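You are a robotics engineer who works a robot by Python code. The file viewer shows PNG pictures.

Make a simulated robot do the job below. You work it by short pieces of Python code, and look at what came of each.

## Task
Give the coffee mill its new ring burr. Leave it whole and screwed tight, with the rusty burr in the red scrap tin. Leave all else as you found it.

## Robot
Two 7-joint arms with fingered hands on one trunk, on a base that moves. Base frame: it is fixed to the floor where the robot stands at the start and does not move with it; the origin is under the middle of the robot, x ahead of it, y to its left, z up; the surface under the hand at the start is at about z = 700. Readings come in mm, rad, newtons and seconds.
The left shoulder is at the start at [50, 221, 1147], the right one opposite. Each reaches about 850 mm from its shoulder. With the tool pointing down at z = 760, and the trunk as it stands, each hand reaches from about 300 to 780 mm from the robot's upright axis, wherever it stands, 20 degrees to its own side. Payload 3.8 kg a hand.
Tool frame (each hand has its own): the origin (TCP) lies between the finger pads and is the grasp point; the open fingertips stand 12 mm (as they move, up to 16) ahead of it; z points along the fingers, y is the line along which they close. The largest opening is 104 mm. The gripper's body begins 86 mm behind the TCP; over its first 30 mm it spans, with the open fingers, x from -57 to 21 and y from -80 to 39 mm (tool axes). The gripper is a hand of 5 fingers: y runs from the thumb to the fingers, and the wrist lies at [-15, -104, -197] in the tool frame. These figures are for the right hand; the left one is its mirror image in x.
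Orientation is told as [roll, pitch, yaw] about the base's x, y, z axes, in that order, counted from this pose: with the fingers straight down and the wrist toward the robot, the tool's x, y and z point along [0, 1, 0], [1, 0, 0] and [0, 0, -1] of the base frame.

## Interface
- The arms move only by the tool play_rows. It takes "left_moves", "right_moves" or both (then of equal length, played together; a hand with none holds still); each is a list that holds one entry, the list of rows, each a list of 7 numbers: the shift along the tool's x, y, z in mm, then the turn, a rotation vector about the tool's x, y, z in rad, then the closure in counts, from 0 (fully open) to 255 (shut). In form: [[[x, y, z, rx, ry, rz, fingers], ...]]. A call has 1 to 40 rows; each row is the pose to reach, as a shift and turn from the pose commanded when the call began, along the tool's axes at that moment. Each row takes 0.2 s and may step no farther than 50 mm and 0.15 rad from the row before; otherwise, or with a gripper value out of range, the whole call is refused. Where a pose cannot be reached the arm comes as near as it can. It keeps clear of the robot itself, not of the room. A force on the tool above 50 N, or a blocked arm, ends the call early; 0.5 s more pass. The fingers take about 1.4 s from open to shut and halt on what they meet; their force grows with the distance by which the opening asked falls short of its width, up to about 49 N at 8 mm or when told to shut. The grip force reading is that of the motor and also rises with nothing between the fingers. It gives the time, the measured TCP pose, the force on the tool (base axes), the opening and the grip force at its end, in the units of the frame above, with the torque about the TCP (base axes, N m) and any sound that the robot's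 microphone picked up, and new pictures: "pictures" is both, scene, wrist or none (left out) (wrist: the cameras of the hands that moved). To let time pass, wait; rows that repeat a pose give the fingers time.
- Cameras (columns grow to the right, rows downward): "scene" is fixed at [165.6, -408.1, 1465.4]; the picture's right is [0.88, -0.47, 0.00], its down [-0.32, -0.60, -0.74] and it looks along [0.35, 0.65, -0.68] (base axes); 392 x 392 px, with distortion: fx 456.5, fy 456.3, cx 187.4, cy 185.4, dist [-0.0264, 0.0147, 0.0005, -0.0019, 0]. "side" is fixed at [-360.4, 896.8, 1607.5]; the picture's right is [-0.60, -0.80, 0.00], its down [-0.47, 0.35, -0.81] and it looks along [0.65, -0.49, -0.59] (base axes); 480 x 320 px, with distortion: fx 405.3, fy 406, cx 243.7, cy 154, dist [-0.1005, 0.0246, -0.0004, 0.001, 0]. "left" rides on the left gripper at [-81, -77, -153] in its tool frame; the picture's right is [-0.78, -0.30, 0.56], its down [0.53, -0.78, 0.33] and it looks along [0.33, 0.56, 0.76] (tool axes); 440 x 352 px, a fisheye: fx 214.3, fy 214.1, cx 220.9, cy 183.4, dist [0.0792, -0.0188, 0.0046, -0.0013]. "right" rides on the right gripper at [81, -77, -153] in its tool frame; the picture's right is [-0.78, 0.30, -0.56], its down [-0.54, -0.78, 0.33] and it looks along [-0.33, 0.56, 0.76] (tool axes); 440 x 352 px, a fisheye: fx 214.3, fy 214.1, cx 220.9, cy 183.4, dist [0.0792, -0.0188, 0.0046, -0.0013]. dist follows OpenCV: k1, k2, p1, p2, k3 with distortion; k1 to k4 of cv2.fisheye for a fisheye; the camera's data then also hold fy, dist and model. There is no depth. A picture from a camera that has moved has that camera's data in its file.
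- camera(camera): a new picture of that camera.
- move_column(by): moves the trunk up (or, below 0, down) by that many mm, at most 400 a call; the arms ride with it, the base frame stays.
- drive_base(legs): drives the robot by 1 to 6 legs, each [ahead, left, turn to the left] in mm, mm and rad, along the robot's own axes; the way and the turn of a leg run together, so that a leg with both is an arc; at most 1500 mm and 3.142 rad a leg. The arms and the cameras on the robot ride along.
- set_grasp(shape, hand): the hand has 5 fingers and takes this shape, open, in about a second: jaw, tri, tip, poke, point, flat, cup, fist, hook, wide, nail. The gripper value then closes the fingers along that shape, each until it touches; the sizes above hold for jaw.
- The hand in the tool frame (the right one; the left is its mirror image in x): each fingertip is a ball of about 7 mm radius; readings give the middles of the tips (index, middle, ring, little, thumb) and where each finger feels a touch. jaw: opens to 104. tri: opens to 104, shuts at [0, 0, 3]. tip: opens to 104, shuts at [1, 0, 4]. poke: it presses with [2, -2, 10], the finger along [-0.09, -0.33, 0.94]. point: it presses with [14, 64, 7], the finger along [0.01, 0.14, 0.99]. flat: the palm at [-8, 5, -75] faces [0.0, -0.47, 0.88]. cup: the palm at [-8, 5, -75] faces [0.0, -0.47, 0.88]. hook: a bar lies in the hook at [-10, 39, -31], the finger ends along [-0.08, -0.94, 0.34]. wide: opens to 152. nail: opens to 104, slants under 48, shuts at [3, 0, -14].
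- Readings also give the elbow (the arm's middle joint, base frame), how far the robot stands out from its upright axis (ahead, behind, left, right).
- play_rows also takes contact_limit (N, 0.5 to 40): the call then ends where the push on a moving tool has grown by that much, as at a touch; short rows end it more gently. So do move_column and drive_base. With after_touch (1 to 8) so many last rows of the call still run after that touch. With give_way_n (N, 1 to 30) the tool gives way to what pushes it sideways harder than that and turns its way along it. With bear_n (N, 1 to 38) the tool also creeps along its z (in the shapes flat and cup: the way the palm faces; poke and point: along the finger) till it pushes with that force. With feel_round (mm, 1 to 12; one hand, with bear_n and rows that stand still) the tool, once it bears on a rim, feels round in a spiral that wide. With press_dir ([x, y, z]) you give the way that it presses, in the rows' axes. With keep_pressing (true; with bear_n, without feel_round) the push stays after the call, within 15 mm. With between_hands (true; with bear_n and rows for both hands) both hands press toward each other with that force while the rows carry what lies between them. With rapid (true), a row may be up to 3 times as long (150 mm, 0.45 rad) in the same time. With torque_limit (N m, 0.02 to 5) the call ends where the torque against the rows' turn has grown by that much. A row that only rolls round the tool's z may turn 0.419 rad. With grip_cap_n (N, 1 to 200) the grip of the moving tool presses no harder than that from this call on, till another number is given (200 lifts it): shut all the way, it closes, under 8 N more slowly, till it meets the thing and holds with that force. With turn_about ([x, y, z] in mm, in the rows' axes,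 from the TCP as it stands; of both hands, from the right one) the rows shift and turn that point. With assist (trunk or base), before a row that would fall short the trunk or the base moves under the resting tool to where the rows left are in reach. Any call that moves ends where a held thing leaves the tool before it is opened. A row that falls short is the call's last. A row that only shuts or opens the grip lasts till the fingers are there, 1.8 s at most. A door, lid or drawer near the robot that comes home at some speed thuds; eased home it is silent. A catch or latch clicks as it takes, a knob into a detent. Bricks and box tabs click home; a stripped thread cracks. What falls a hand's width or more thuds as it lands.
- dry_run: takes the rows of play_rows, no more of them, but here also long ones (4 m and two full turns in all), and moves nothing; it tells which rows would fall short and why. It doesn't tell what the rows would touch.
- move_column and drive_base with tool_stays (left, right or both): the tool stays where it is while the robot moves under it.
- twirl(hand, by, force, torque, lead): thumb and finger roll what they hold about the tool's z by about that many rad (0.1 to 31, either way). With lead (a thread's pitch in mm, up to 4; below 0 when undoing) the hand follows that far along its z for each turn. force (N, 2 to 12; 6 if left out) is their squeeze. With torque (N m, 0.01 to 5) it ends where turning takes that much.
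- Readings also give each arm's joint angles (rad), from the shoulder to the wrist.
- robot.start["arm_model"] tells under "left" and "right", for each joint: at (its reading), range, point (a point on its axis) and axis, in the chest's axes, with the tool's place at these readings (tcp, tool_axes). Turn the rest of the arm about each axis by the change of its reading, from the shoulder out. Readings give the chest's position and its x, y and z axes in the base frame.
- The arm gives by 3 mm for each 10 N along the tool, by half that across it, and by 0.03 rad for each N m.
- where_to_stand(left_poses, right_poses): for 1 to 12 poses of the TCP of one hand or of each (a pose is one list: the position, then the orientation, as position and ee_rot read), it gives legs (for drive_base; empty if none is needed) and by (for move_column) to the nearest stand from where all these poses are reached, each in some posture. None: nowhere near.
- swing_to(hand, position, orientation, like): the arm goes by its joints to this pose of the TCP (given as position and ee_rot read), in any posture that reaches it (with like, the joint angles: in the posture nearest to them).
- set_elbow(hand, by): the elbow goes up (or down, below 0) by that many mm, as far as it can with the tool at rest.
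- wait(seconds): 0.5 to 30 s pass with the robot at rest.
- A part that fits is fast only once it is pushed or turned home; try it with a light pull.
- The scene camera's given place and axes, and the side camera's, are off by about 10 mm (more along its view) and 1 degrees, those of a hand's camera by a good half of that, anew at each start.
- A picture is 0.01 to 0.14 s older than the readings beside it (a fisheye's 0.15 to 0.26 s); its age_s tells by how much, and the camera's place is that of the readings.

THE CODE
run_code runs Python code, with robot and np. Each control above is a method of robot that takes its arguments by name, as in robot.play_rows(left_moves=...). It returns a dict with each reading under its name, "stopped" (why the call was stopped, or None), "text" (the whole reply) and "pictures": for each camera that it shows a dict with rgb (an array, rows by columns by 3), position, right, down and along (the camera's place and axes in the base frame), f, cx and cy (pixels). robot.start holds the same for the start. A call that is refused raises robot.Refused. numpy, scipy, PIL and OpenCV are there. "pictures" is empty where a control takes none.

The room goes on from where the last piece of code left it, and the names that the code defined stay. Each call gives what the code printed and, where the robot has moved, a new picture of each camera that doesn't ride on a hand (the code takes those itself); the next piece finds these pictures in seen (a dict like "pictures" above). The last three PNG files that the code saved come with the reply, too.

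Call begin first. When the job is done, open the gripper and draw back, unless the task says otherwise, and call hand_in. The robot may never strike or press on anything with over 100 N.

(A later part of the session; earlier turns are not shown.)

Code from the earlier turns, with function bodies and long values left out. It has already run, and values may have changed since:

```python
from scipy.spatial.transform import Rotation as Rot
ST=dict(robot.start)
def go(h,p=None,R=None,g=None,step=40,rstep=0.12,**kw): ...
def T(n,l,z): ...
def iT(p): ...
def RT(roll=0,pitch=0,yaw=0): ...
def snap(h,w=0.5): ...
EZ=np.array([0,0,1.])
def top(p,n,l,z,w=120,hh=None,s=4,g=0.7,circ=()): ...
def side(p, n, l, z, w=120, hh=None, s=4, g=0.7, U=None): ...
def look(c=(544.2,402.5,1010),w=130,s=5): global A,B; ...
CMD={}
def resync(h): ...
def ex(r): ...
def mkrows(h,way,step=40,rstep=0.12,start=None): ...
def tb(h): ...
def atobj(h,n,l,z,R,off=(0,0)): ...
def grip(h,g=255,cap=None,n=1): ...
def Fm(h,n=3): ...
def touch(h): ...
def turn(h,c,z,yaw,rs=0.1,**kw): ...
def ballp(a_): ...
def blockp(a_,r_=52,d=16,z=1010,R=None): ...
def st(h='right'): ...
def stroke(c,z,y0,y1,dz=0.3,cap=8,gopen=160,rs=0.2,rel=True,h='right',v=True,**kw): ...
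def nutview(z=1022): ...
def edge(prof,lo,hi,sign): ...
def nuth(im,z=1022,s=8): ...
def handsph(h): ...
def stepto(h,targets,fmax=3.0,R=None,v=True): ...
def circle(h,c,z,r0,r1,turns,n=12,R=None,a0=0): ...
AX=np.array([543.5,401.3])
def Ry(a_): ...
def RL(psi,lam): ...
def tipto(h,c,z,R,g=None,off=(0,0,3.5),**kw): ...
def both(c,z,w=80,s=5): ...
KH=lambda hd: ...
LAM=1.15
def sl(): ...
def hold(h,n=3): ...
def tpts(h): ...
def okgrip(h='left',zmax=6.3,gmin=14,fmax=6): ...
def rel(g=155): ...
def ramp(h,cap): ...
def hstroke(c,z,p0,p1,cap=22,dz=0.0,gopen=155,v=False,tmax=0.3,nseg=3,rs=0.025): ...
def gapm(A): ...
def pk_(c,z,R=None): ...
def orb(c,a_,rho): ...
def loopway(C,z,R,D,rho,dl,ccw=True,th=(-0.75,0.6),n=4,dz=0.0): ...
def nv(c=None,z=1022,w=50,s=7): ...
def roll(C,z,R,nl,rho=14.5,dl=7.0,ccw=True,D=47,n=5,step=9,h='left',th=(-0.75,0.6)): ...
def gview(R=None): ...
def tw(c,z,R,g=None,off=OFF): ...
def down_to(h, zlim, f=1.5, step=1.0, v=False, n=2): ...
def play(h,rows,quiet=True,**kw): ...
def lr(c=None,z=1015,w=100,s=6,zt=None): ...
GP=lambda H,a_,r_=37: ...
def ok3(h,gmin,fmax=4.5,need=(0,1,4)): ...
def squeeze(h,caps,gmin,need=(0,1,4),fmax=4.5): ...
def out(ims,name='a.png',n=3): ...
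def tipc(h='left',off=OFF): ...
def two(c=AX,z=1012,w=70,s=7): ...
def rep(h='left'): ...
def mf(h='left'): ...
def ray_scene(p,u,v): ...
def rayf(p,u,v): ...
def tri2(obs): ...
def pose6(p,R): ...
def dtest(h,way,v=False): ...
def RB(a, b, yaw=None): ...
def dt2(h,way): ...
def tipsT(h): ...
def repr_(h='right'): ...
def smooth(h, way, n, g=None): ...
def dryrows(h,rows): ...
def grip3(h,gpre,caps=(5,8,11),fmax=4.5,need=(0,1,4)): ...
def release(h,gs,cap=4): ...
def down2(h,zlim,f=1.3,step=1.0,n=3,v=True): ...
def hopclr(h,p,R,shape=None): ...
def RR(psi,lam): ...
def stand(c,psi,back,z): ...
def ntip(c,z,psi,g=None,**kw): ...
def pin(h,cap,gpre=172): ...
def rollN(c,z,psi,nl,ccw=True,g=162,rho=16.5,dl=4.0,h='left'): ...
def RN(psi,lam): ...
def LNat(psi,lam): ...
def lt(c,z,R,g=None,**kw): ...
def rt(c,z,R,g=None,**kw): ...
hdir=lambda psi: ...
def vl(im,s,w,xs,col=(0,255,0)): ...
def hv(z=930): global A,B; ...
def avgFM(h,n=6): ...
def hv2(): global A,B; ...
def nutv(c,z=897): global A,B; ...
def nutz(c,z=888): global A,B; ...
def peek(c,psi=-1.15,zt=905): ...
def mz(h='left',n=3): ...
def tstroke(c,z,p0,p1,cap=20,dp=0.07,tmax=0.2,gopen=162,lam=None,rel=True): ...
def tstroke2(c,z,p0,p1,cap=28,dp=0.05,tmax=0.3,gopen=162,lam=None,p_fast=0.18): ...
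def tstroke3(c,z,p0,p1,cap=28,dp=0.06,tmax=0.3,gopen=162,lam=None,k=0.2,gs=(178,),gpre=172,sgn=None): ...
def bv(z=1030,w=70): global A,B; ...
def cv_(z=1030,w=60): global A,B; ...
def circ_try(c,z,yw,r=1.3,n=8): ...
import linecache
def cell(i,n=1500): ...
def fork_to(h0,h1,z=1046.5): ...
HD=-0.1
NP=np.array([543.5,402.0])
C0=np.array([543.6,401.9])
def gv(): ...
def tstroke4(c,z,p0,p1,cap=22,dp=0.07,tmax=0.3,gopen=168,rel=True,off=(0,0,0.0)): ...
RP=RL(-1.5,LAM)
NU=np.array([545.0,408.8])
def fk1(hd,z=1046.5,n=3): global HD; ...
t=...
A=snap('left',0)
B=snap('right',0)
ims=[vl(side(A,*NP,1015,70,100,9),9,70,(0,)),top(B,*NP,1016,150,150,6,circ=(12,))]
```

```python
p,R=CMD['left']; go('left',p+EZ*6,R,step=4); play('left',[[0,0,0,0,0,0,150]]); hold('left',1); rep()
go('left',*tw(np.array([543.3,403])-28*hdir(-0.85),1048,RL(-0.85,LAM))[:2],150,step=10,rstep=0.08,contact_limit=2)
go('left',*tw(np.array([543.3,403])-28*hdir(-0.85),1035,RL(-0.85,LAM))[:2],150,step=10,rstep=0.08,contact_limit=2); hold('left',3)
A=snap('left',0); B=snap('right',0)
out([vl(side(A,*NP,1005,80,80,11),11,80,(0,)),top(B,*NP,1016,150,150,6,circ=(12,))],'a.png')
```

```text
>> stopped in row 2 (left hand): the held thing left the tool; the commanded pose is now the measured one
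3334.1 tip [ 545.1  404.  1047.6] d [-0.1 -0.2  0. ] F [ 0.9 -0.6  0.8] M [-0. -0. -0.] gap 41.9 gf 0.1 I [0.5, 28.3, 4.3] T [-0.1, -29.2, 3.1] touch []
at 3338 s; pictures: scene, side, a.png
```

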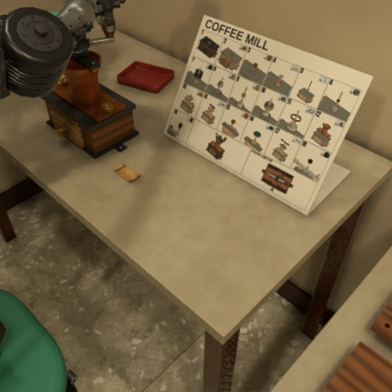

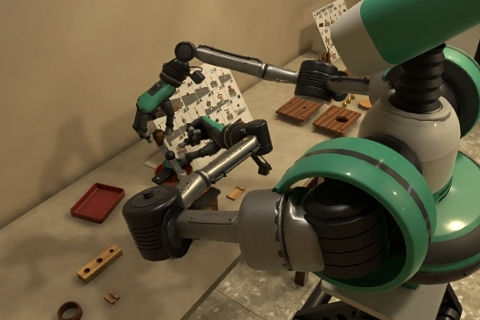

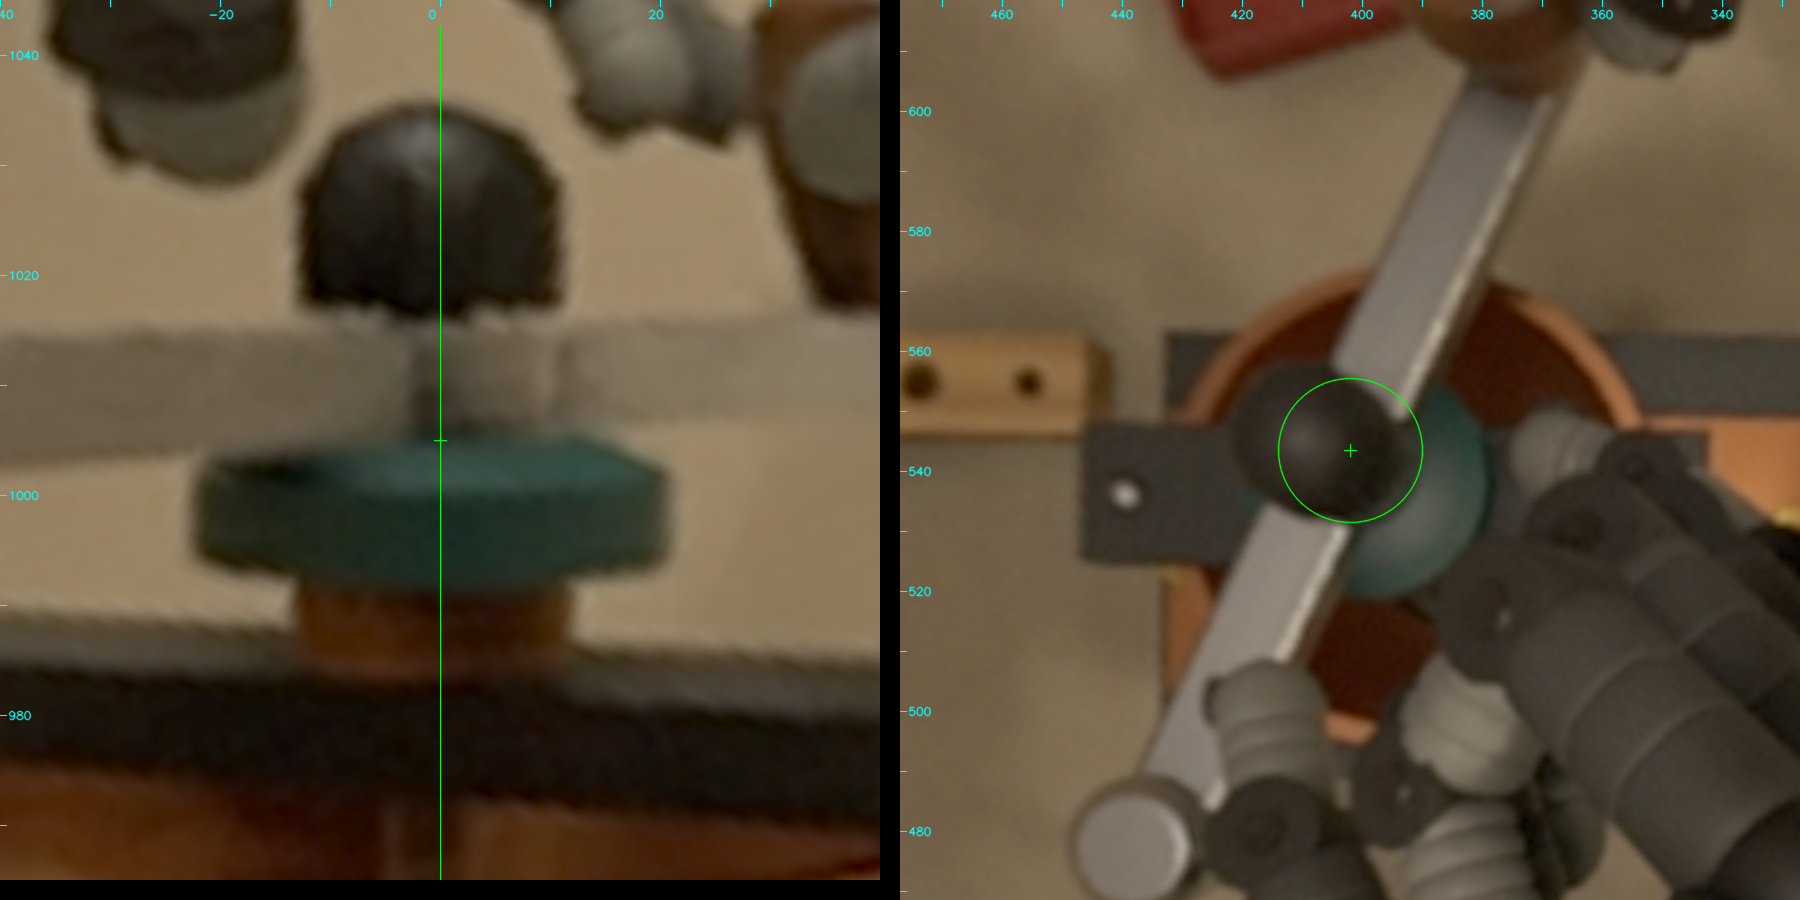

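```python
RP=RL(-1.5,LAM); CC=np.array([544.0,404.0])
go('left',*tw(CC-28*hdir(-1.5),1046,RP)[:2],160,step=10,rstep=0.08,contact_limit=2)
for hd in (-0.5,-0.65,-0.8): fk1(hd,n=1)
print(mf('right'))
r=tipto('left',CC,1036,RP,160,off=(0,0,1.5),step=8,contact_limit=2)
r=tipto('left',CC,1026.8,RP,160,off=(0,0,1.5),step=4,contact_limit=2); hold('left',3); rep(); print(mf('left'),tipsT('left')[0],tipsT('left')[4])
A=snap('left',0); B=snap('right',0); print(iT(B['position']))
out([vl(side(A,*NP,1025,70,70,10),10,70,(0,)),top(B,*NP,1027,70,70,10,circ=(12,))],'a.png')
```

```text
[ 0.2  0.  -0.3]
3347.9 tip [ 545.1  403.2 1026.2] d [ 0.2 -0.9 -0.2] F [-0.5  0.3  0.2] M [-0. -0. -0.] gap 39.6 gf 0.0 I [-0.1, 27.5, 3.8] T [0.1, -27.2, 3.0] touch [] 
[ 0.4 -0.  -0.2] [ 548.3  375.9 1025.5] [ 543.6  430.4 1026.1]
[ 484.6  364.2 1196.8]
at 3348 s; pictures: scene, side, a.png
```

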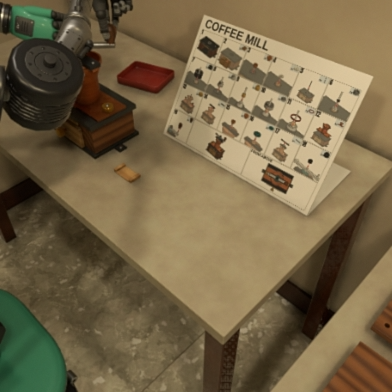

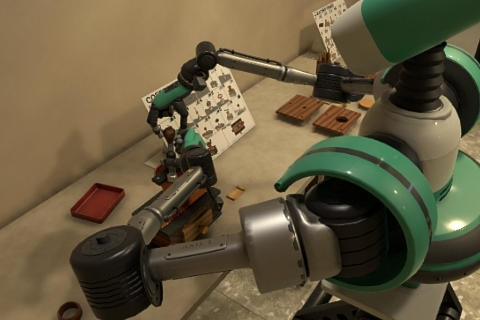

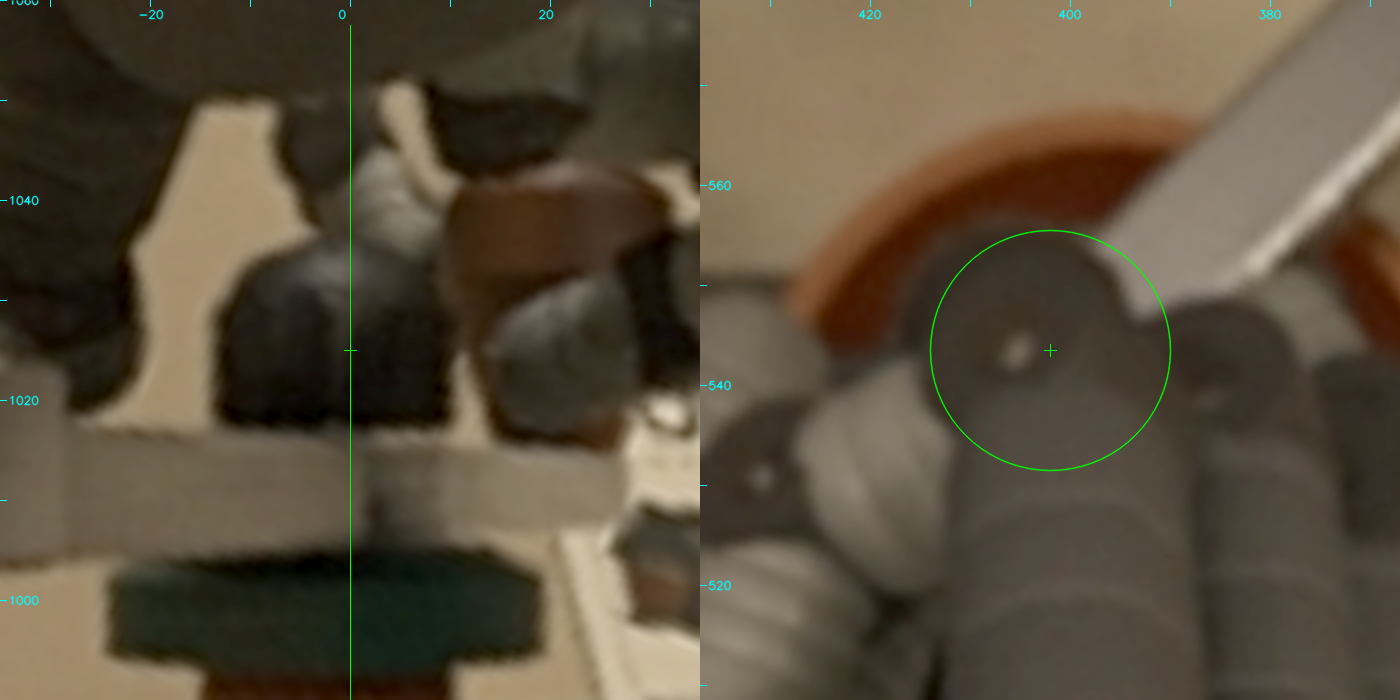

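```python
CC=CC+np.array([0.3,0.8]); ZC=1028.1
tipto('left',CC,ZC,RP,168,off=(0,0,1.5),step=2); hold('left',2)
def stage(caps):
    for i,c in enumerate(caps):
        play('left',[[0,0,0,0,0,0,255]]*(1 if c<6 else 3),grip_cap_n=c); hold('left',2); t=tpts('left'); f=ST['left_fingertips']
        print(c,'gf',ST['left_grip_force'],tipc(),mf('left'),t[0],t[4],f[0],f[4])
        if t[0] is None or t[4] is None or t[0][1]-t[4][1]<20.5 or np.linalg.norm(mf('left'))>6 or ST.get('stopped'): print('halt'); return False
    return True
play('left',[[0,0,0,0,0,0,180]],grip_cap_n=5)
ok=stage((5,8,12,17))
A=snap('left',0); B=snap('right',0)
out([vl(side(A,*NP,1025,70,70,10),10,70,(0,)),top(B,*NP,1027,70,70,10,circ=(12,))],'a.png')
```

```text
5 gf 4.7 [ 545.8  405.3 1025.8] [ 1.  -0.4  0.6] [-1.6, 13.2, 2.1] [-0.2, -12.0, 1.7] [0.2, 17.6, 4.5] [0.6, -17.9, 3.3]
8 gf 7.5 [ 545.7  405.3 1025.9] [ 0.6 -0.5  0.9] [-1.5, 13.1, 2.6] [0.4, -12.2, 1.6] [0.2, 17.6, 4.5] [0.6, -17.9, 3.3]
12 gf 12.0 [ 544.6  403.8 1027.1] [1.5 0.2 1.1] [-0.6, 13.2, 3.4] [-0.8, -11.8, 1.9] [-0.5, 16.9, 3.6] [0.1, -16.8, 2.9]
17 gf 17.4 [ 548.2  404.1 1026.4] [ 6.2 -1.1 -0.1] [-0.6, 12.1, 0.1] [0.3, -10.5, -1.7] [-1.0, 10.7, 3.1] [0.0, -10.4, 1.0]
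halt
at 3356 s; pictures: scene, side, a.png
```

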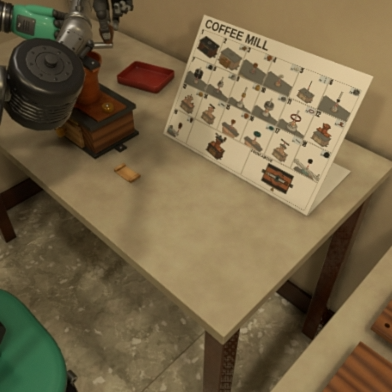

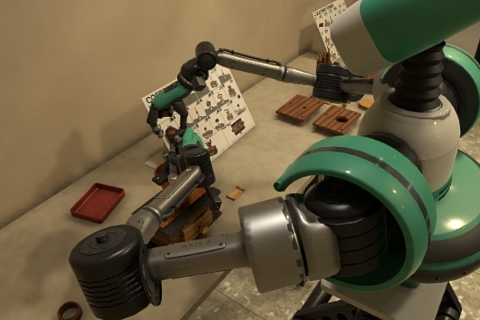

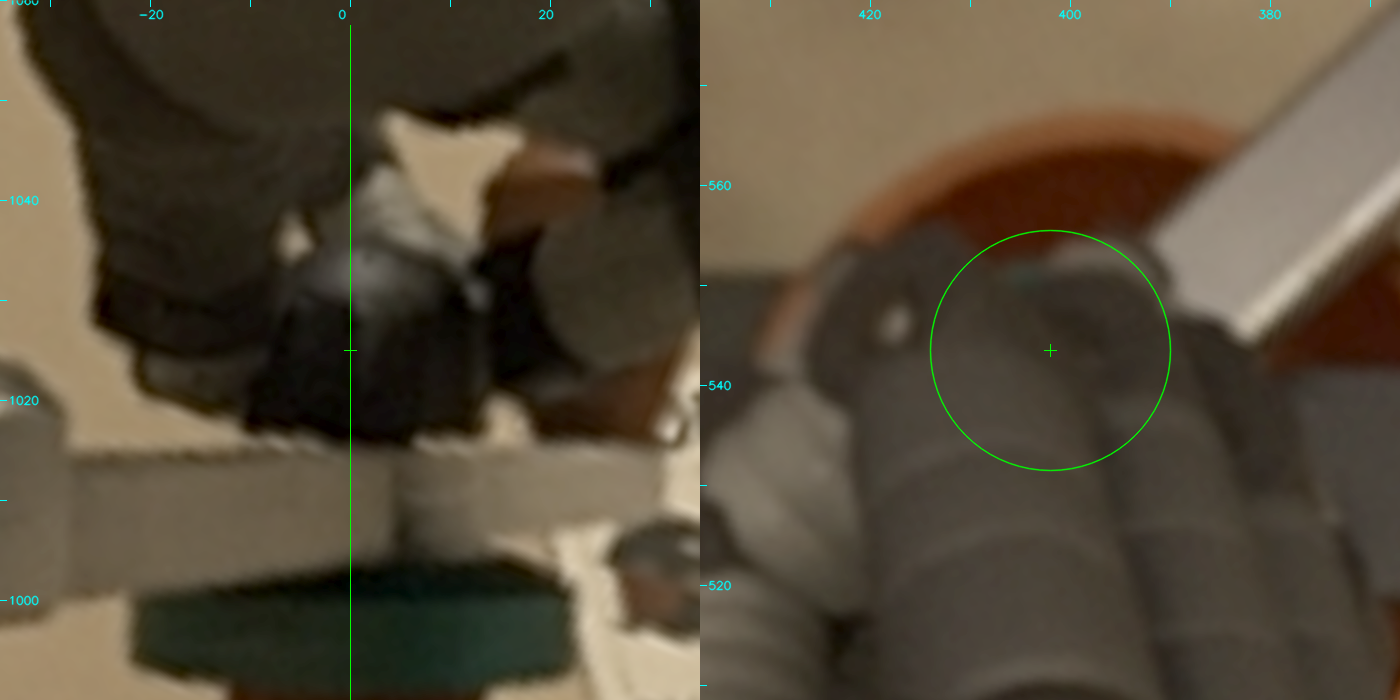

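```python
release('left',[190,172],cap=4)
def tavg(n=5):
    v=[]
    for i in range(n):
        hold('left',1); t=tpts('left')
        if t[0] is not None and t[4] is not None: v.append([t[0],t[4]])
    return np.mean(v,0) if v else None
def centre(c,z,R,psi,zt=3.4,it=4):
    c=np.array(c,float)
    for k in range(it):
        tipto('left',c,z,R,178,off=(0,0,1.5),step=2); hold('left',2)
        play('left',[[0,0,0,0,0,0,255]],grip_cap_n=5); hold('left',2); a=tavg()
        if a is None: print('no touch'); return None
        e=a[:,2].mean()-zt; print(np.round(c,1),tipc(),np.round(a,1).tolist(),mf('left'),round(e,2))
        if abs(e)<0.45: return c
        c=c+np.clip(e,-1.5,1.5)*0.9*hdir(psi)
        play('left',[[0,0,0,0,0,0,178]])
    return None
c=centre(CC-1.5*hdir(-1.5),ZC,RP,-1.5)
ok=False
if c is not None: CC=c; ok=stage((8,12,17,22))
A=snap('left',0); B=snap('right',0)
out([vl(side(A,*NP,1025,70,70,10),10,70,(0,)),top(B,*NP,1027,70,70,10,circ=(12,))],'a.png')
```

```text
[542.8 404.7] [ 542.4  404.2 1026.6] [[-1.3, 11.0, 2.8], [-1.1, -13.0, 0.9]] [ 0.6 -1.1 -0.3] -1.55
[541.5 404.6] [ 541.6  404.2 1025.6] [[-1.0, 11.8, 4.2], [0.2, -12.9, 2.1]] [ 1.1 -0.7  0.3] -0.25
8 gf 7.8 [ 541.8  404.1 1025.6] [ 1.4 -1.   0.3] [-0.4, 10.4, 3.8] [0.2, -12.9, 1.1] [-0.1, 16.2, 4.6] [0.8, -17.8, 3.3]
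12 gf 12.2 [ 542.1  403.9 1025.5] [ 1.6 -1.8  0.3] [-0.8, 11.2, 3.1] [-0.6, -12.6, 1.4] [-0.5, 14.8, 3.8] [0.8, -17.8, 3.3]
17 gf 17.2 [ 542.1  403.9 1025.6] [ 1.7 -1.   0.1] [-1.2, 10.9, 2.2] [0.2, -12.8, 0.0] [-0.5, 14.8, 3.8] [0.8, -17.8, 3.3]
22 gf 21.6 [ 542.1  404.  1025.7] [ 2.1 -0.7 -0.4] [-1.4, 12.1, 3.6] [-0.5, -11.9, 0.9] [-0.5, 14.8, 3.8] [0.6, -17.4, 2.0]
at 3375 s; pictures: scene, side, a.png
```

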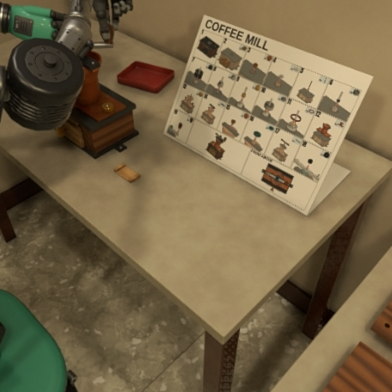

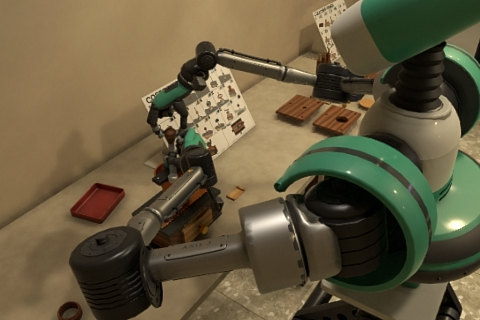

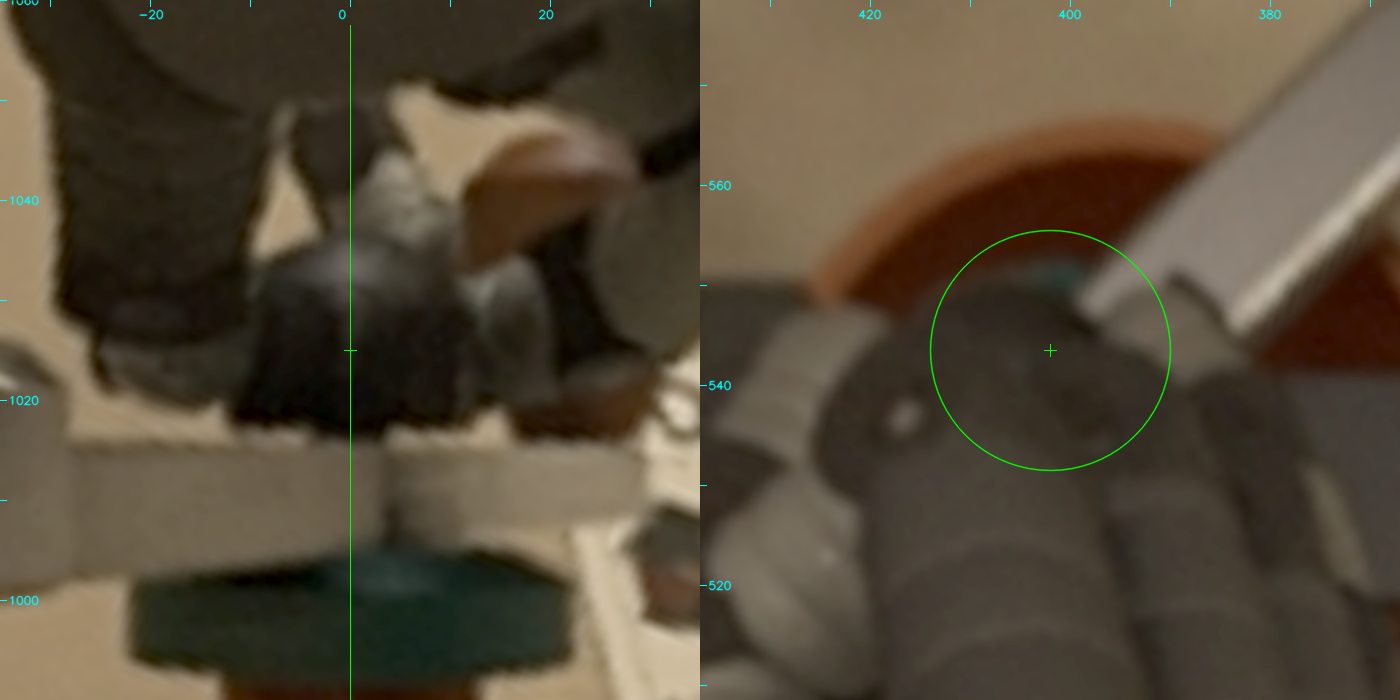

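```python
def crank_tight(h1,tmax=0.33,cap=22):
    mm=0; m=0
    while HD<h1-1e-6:
        r=fk1(min(h1,HD+(0.1 if abs(m)<0.08 else 0.05)),n=3); m=ST['left_moment'][2]; t=tpts('left'); F=mf('left'); RF=mf('right'); mm=max(mm,m)
        ft=-(RF[0]*-np.sin(HD)+RF[1]*np.cos(HD))
        print(round(HD,2),'Mz',m,'fork Nm',round(ft*0.0765,3),'F',F,'gf',ST['left_grip_force'],t[0],t[4],ST.get('stopped') or '')
        if t[0] is None or t[4] is None or t[0][1]-t[4][1]<20 or np.linalg.norm(F)>8 or F[2]<-3.5 or r.get('stopped'): print('halt'); return -mm
        if m>tmax or ft*0.0765>tmax+0.05: return mm
        if m>0.17 and cap<27: cap=27; play('left',[[0,0,0,0,0,0,255]]*3,grip_cap_n=cap)
    return mm
m=crank_tight(0.15)
A=snap('left',0); B=snap('right',0)
release('left',[190,168],cap=4); A2=snap('left',0)
out([vl(side(A,*NP,1025,60,70,10),10,60,(0,)),vl(side(A2,*NP,1025,60,70,10),10,60,(0,)),top(B,*NP,1027,60,70,10,circ=(12,))],'a.png')
```

```text
-0.7 Mz -0.02 fork Nm 0.013 F [ 4.2 -1.8  0.8] gf 22.2 [-1.0, 11.0, 3.3] [0.7, -11.3, 1.3] 
-0.6 Mz 0.02 fork Nm 0.026 F [ 6.8 -1.3  0.4] gf 22.3 [-1.4, 11.0, 4.6] [0.3, -11.1, 0.6] 
   >> stopped in row 1 (left hand): the held thing left the tool; the commanded pose is now the measured one
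-0.5 Mz -0.02 fork Nm 0.042 F [13.  -8.4 21.6] gf 22.6 [-5.1, -8.9, -8.8] None stopped in row 1 (left hand): the held thing left the tool; the commanded pose is now the measured one
halt
at 3385 s; pictures: scene, side, a.png
```

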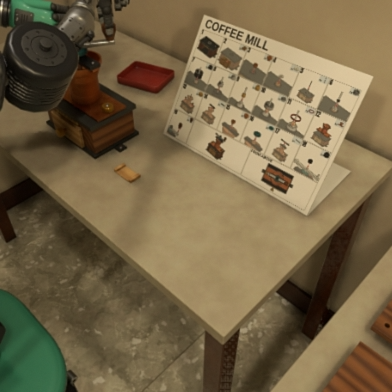

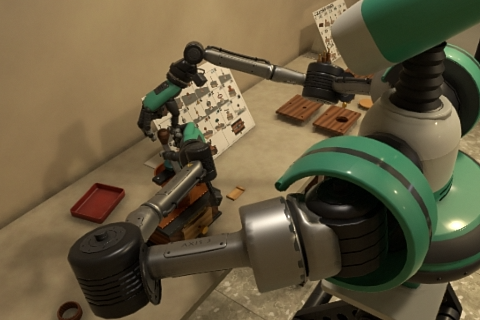

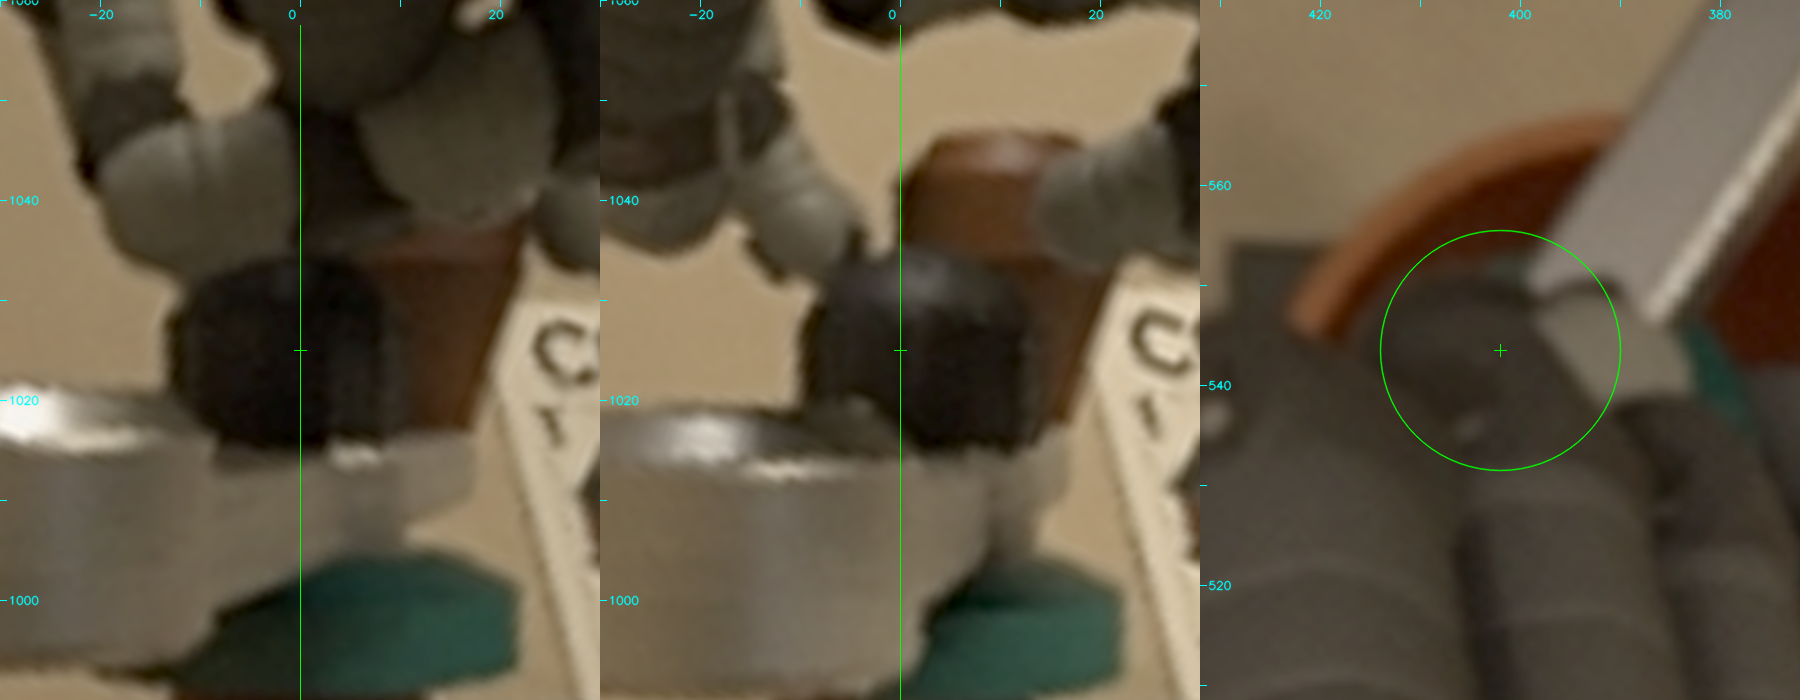

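```python
resync('left'); hold('left',1); rep()
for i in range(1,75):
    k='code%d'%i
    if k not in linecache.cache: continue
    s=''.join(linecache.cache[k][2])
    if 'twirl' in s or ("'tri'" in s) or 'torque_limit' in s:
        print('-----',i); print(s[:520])
```

```text
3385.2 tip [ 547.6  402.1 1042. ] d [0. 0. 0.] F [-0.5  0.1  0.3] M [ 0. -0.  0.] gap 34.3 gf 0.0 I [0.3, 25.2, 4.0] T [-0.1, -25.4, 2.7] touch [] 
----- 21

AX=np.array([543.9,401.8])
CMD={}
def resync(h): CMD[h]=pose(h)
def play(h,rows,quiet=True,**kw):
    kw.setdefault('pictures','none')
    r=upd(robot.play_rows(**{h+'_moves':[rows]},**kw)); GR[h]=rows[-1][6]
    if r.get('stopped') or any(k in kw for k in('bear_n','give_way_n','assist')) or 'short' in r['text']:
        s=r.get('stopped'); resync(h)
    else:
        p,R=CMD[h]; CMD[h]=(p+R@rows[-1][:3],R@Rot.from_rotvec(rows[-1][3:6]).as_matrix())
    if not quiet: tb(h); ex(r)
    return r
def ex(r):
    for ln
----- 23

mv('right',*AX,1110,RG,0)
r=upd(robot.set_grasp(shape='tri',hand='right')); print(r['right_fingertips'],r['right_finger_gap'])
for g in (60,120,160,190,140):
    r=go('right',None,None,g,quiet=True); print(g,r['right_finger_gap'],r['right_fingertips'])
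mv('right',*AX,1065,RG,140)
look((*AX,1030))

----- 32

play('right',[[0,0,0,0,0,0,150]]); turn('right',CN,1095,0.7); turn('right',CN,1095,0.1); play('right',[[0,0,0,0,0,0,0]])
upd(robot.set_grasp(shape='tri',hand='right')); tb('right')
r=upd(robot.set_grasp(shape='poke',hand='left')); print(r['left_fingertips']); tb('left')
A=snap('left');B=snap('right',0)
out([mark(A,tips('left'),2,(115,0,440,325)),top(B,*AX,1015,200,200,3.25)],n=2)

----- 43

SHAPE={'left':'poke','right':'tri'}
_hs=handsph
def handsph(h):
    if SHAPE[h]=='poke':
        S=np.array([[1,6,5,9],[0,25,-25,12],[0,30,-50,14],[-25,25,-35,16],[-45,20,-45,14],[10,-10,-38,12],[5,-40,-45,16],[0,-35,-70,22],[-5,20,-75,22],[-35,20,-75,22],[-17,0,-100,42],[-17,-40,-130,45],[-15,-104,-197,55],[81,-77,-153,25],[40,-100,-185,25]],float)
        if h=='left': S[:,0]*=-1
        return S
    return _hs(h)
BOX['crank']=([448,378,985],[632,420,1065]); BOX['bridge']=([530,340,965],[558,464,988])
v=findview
at 3385 s; pictures: scene, side
```

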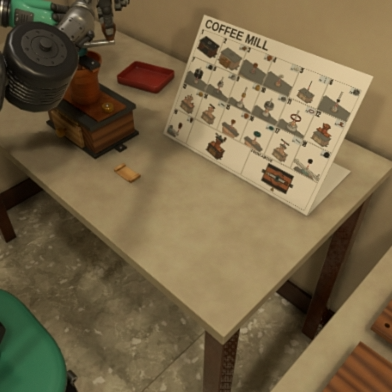

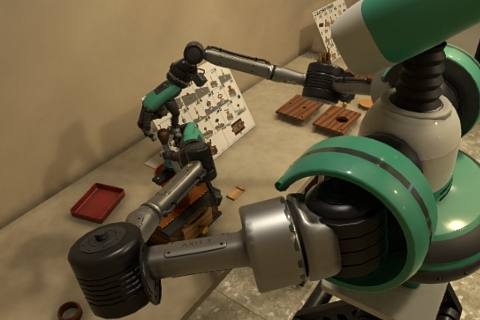

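```python
for hd in (-0.35,-0.2,-0.1): fk1(hd,n=1)
OF_=(0,0,1.5)
def qstroke(c,z,p0,p1,g=218,cap=30,n=5,gopen=172):
    h='left'
    tipto(h,c,z,RL(p0,LAM),gopen,off=OF_,rstep=0.1,step=6); hold(h,2)
    w=[tw(c,z,RL(p0,LAM),g,OF_)]+[tw(c,z,RL(p0+(p1-p0)*k/n,LAM),g,OF_) for k in range(1,n+1)]
    p_,R_=CMD[h]; rows=[list(map(float,R_.T@(p-p_)))+list(map(float,Rot.from_matrix(R_.T@R).as_rotvec()))+[gg] for p,R,gg in w]
    r=play(h,rows+rows[-1:],grip_cap_n=cap); t=tpts(h); RF=iT(ST['right_ft_force']); ft=-(RF[0]*-np.sin(HD)+RF[1]*np.cos(HD))
    res=dict(Mz=ST['left_moment'][2],fork=round(ft*0.0765,3),F=iT(ST['left_ft_force']).round(1).tolist(),gf=ST['left_grip_force'],I=t[0],T=t[4],tip=tipc().round(1).tolist(),stop=r.get('stopped'))
    play(h,[[0,0,0,0,0,0,gopen]]); print(res); return res
def nutlook():
    A=snap('left',0); return vl(side(A,*NP,1022,50,50,12),12,50,(0,))
CC=np.array([542.6,403.8]); ZC=1026.8
tipto('left',CC,1040,RL(-1.1,LAM),168,off=OF_,step=6,rstep=0.08,contact_limit=2.5)
r=tipto('left',CC,ZC,RL(-1.1,LAM),168,off=OF_,step=4,contact_limit=2.5); hold('left',2); rep()
ims=[nutlook()]; B=snap('right',0); ims.append(top(B,*NP,1027,50,50,12,circ=(12,)))
res=qstroke(CC,ZC,-1.1,-1.6,g=214,cap=20); ims.append(nutlook())
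out(ims,'a.png')
```

```text
3393.5 tip [ 544.1  402.9 1025.6] d [ 0.7 -1.3 -0.8] F [-1.3 -0.   0.3] M [-0.  0.  0.] gap 34.8 gf 0.0 I [0.3, 25.2, 4.0] T [-0.1, -25.4, 2.7] touch [] 
{'Mz': 0.26, 'fork': np.float64(-0.037), 'F': [-4.7, -0.5, 2.0], 'gf': 0.8, 'I': [3.4, 7.5, 5.3], 'T': None, 'tip': [536.2, 400.8, 1027.5], 'stop': None}
at 3399 s; pictures: scene, side, a.png
```

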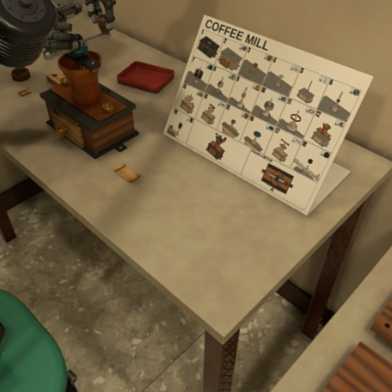

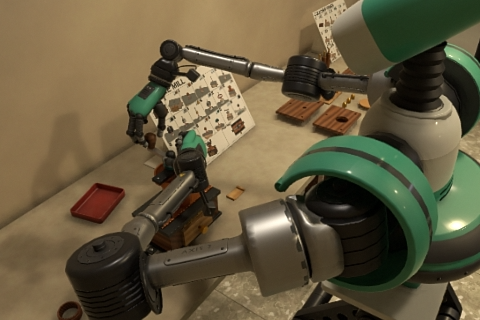

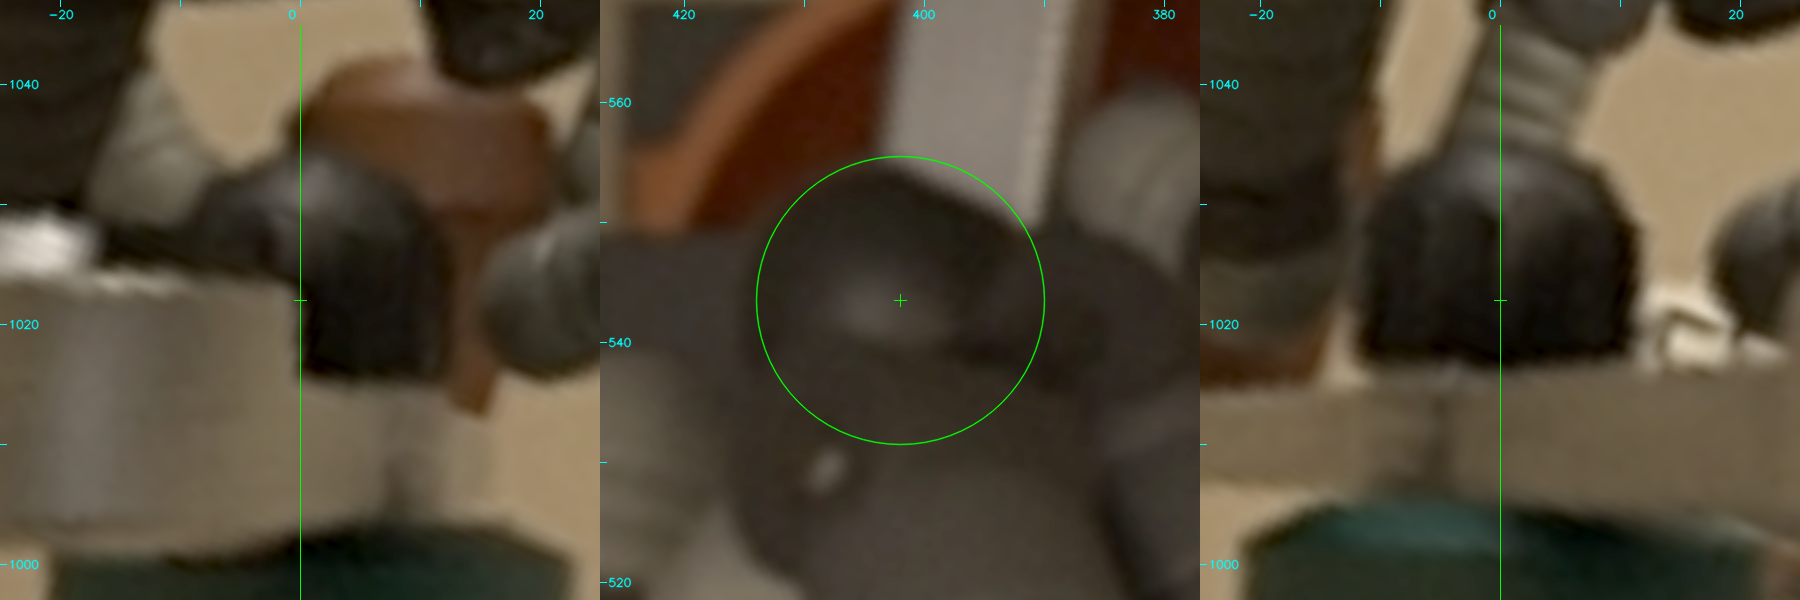

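```python
import inspect
from PIL import Image
ims={}
for c in ['scene','side','left','right']:
    r=robot.camera(camera=c); ims[c]=r['pictures'][c]['rgb']
def big(a,s): return np.array(Image.fromarray(a).resize((int(a.shape[1]*s),int(a.shape[0]*s)),Image.LANCZOS))
Image.fromarray(np.hstack([big(ims['left'],2),big(ims['right'],2)])).save('w.png')
Image.fromarray(big(ims['scene'],2.5)).save('s.png')
print(tipsT('left'),tipsT('right'))
```

```text
[array([ 539.5,  377.9, 1027.1]), array([ 498. ,  407.4, 1056.5]), array([ 496.5,  411.4, 1074.2]), array([ 494.8,  412.4, 1087.3]), array([ 540.4,  427.1, 1027.9])] [array([ 613.4,  422.4, 1041.4]), array([ 630.4,  420.3, 1041.7]), array([ 641.5,  384.5, 1102.1]), array([ 651.5,  381.9, 1107.5]), array([ 612.9,  370.8, 1043.5])]
at 3399 s; pictures: w.png, s.png
```

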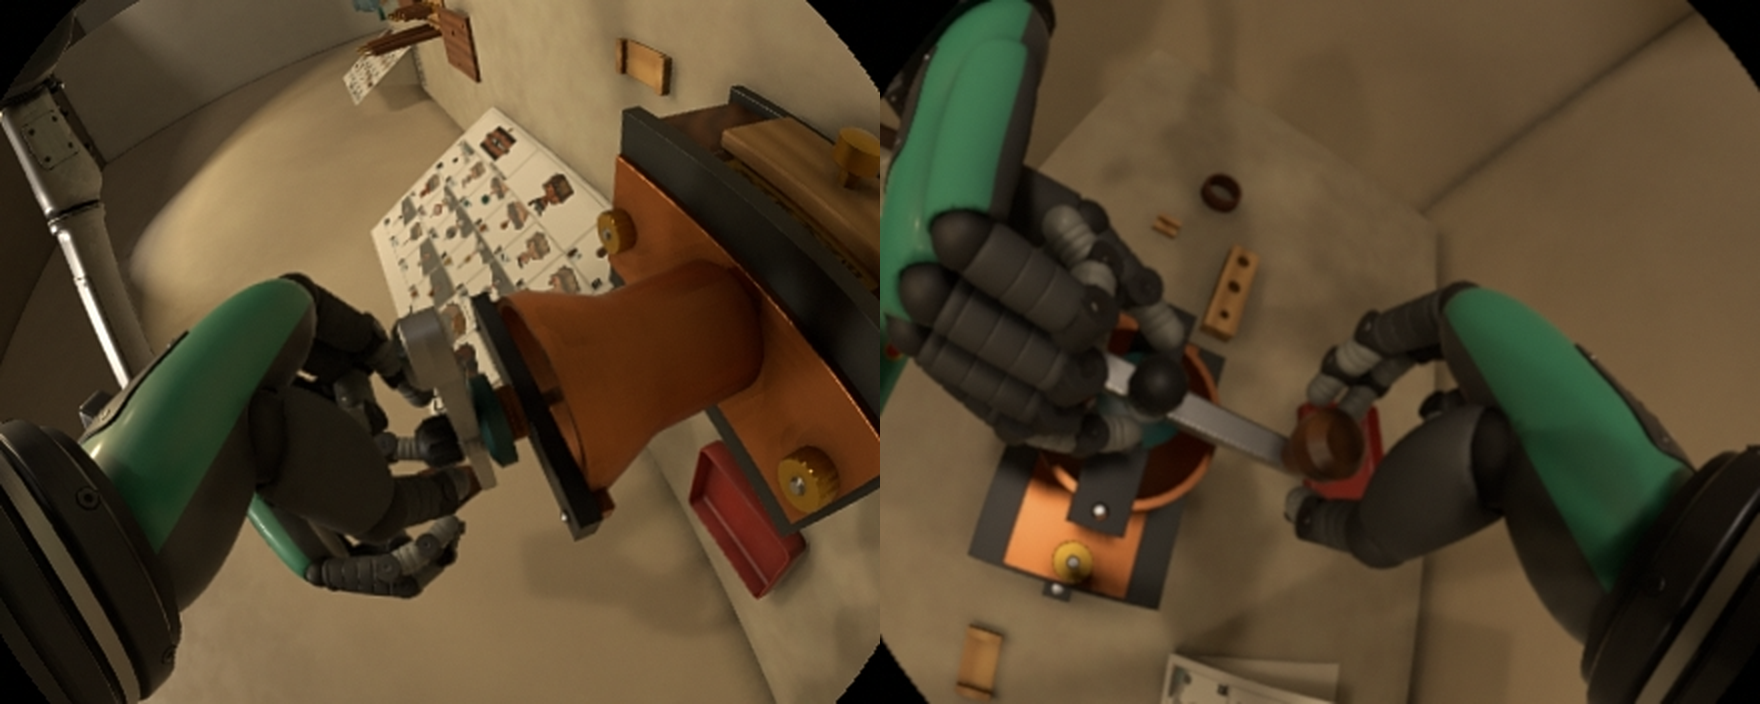

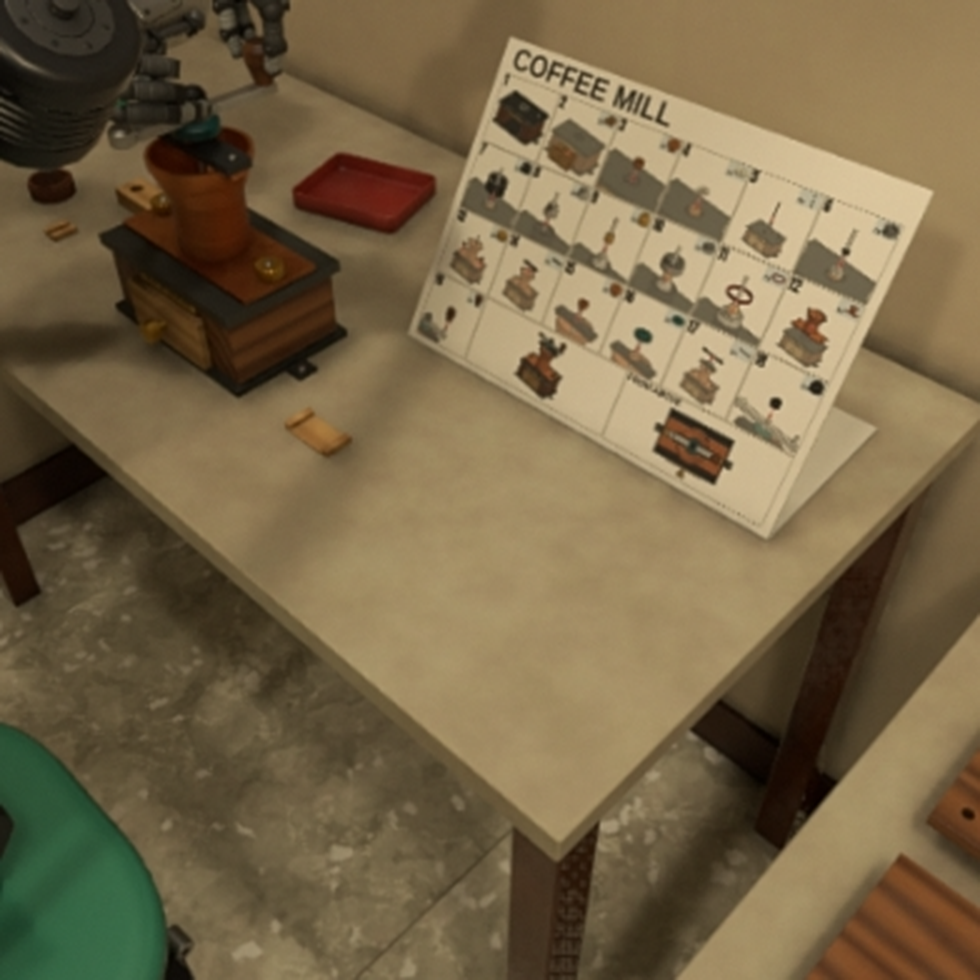

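```python
print(LAM,OF_,CC,ZC,HD,AX,NP,C0)
resync('left'); resync('right')
for ps in [-1.5,-1.35,-1.2,-1.05,-0.9]:
    tipto('left',CC,1028,RL(ps,LAM),172,off=OF_,rstep=0.08,step=5); hold('left',3)
    print(ps,tipc('left',OF_),mf('left'),mf('right'),tpts('left'),[t.tolist() for t in tipsT('left')][0::4],np.round(ST['left_joints'],2) if 'left_joints' in ST else '')
print([k for k in ST.keys()])
A=snap('left',0); B=snap('right',0)
out([vl(side(A,*NP,1020,70,70,10),10,70,(0,)),top(B,*NP,1028,100,100,7,circ=(12,))],'a.png',2)
```

```text
1.15 (0, 0, 1.5) [542.6 403.8] 1026.8 -0.1 [543.5 401.3] [543.5 402. ] [543.6 401.9]
-1.5 [ 546.3  404.6 1024.4] [ 0.1 -0.   0. ] [-0.5 -0.2 -0.3] [None, None, None, None, None] [[550.5722079869101, 380.6259215999023, 1022.772633699248], [545.5313370987695, 429.57145499734196, 1024.145361323074]] 
-1.35 [ 546.1  405.2 1025.4] [ 0.2 -0.  -0.2] [-0.  -0.1  0. ] [None, None, None, None, None] [[553.8353363154865, 382.1875978851824, 1023.6795515768544], [541.6799585375585, 429.8609311698208, 1025.248017262689]] 
-1.2 [ 546.8  405.  1024.6] [ 0.2  0.  -0.1] [ 0.2  0.3 -0.1] [None, None, None, None, None] [[557.6786986807571, 383.2706146121017, 1022.8964219467508], [538.8548605676499, 428.72728280793154, 1024.4177487445747]] 
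-1.05 [ 547.6  404.1 1024.5] [ 0.1 -0.1  0.1] [-0.2  0.  -0.1] [None, None, None, None, None] [[561.7794934488023, 384.4187634863403, 1022.7216682215948], [536.0771640774327, 426.3641998516449, 1024.433577392611]] 
-0.9 [ 547.7  402.3 1024.9] [ 0.1  0.  -0.3] [ 0.2 -0.1  0. ] [None, None, None, None, None] [[564.6865894000994, 384.98471063943754, 1023.2015343823912], [532.962160152889, 422.5889635980331, 1024.763823844914]] 
['stopped', 'text', 'time_s', 'left_position', 'left_ee_rot', 'left_ft_force', 'left_moment', 'left_finger_gap', 'left_grip_force', 'left_shape', 'left_fingertips', 'left_joint angles', 'left_elbow', 'right_position', 'right_ee_rot', 'right_ft_force', 'right_moment', 'right_finger_gap', 'right_grip_force', 'right_shape', 'right_fingertips', 'right_joint angles', 'right_elbow', 'trunk travel left (down, up)', 'robot x, y, heading', 'stands out', 'chest position', 'chest axes', 'pictures', 'arm_model', "left joints allow a turn about the tool's z of", "right joints allow a turn about the tool's z of", 'left_mean force', 'right_mean force', 'fingers rolled', 'strokes', 'right_touch', 'left_touch', 'stopped in row 1 (right hand)', 'stopped in row 1 (left hand)', 'right hand out of reach, approached as far as the arm can', 'stopped in row 3 (left hand)', 'stopped in row 4 (left hand)', 'heard', 'stopped in row 11 (right hand)', 'left hand out of reach, approached as far as the arm can', 'stopped in row 2 (left hand)']
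at 3407 s; pictures: scene, side, a.png
```

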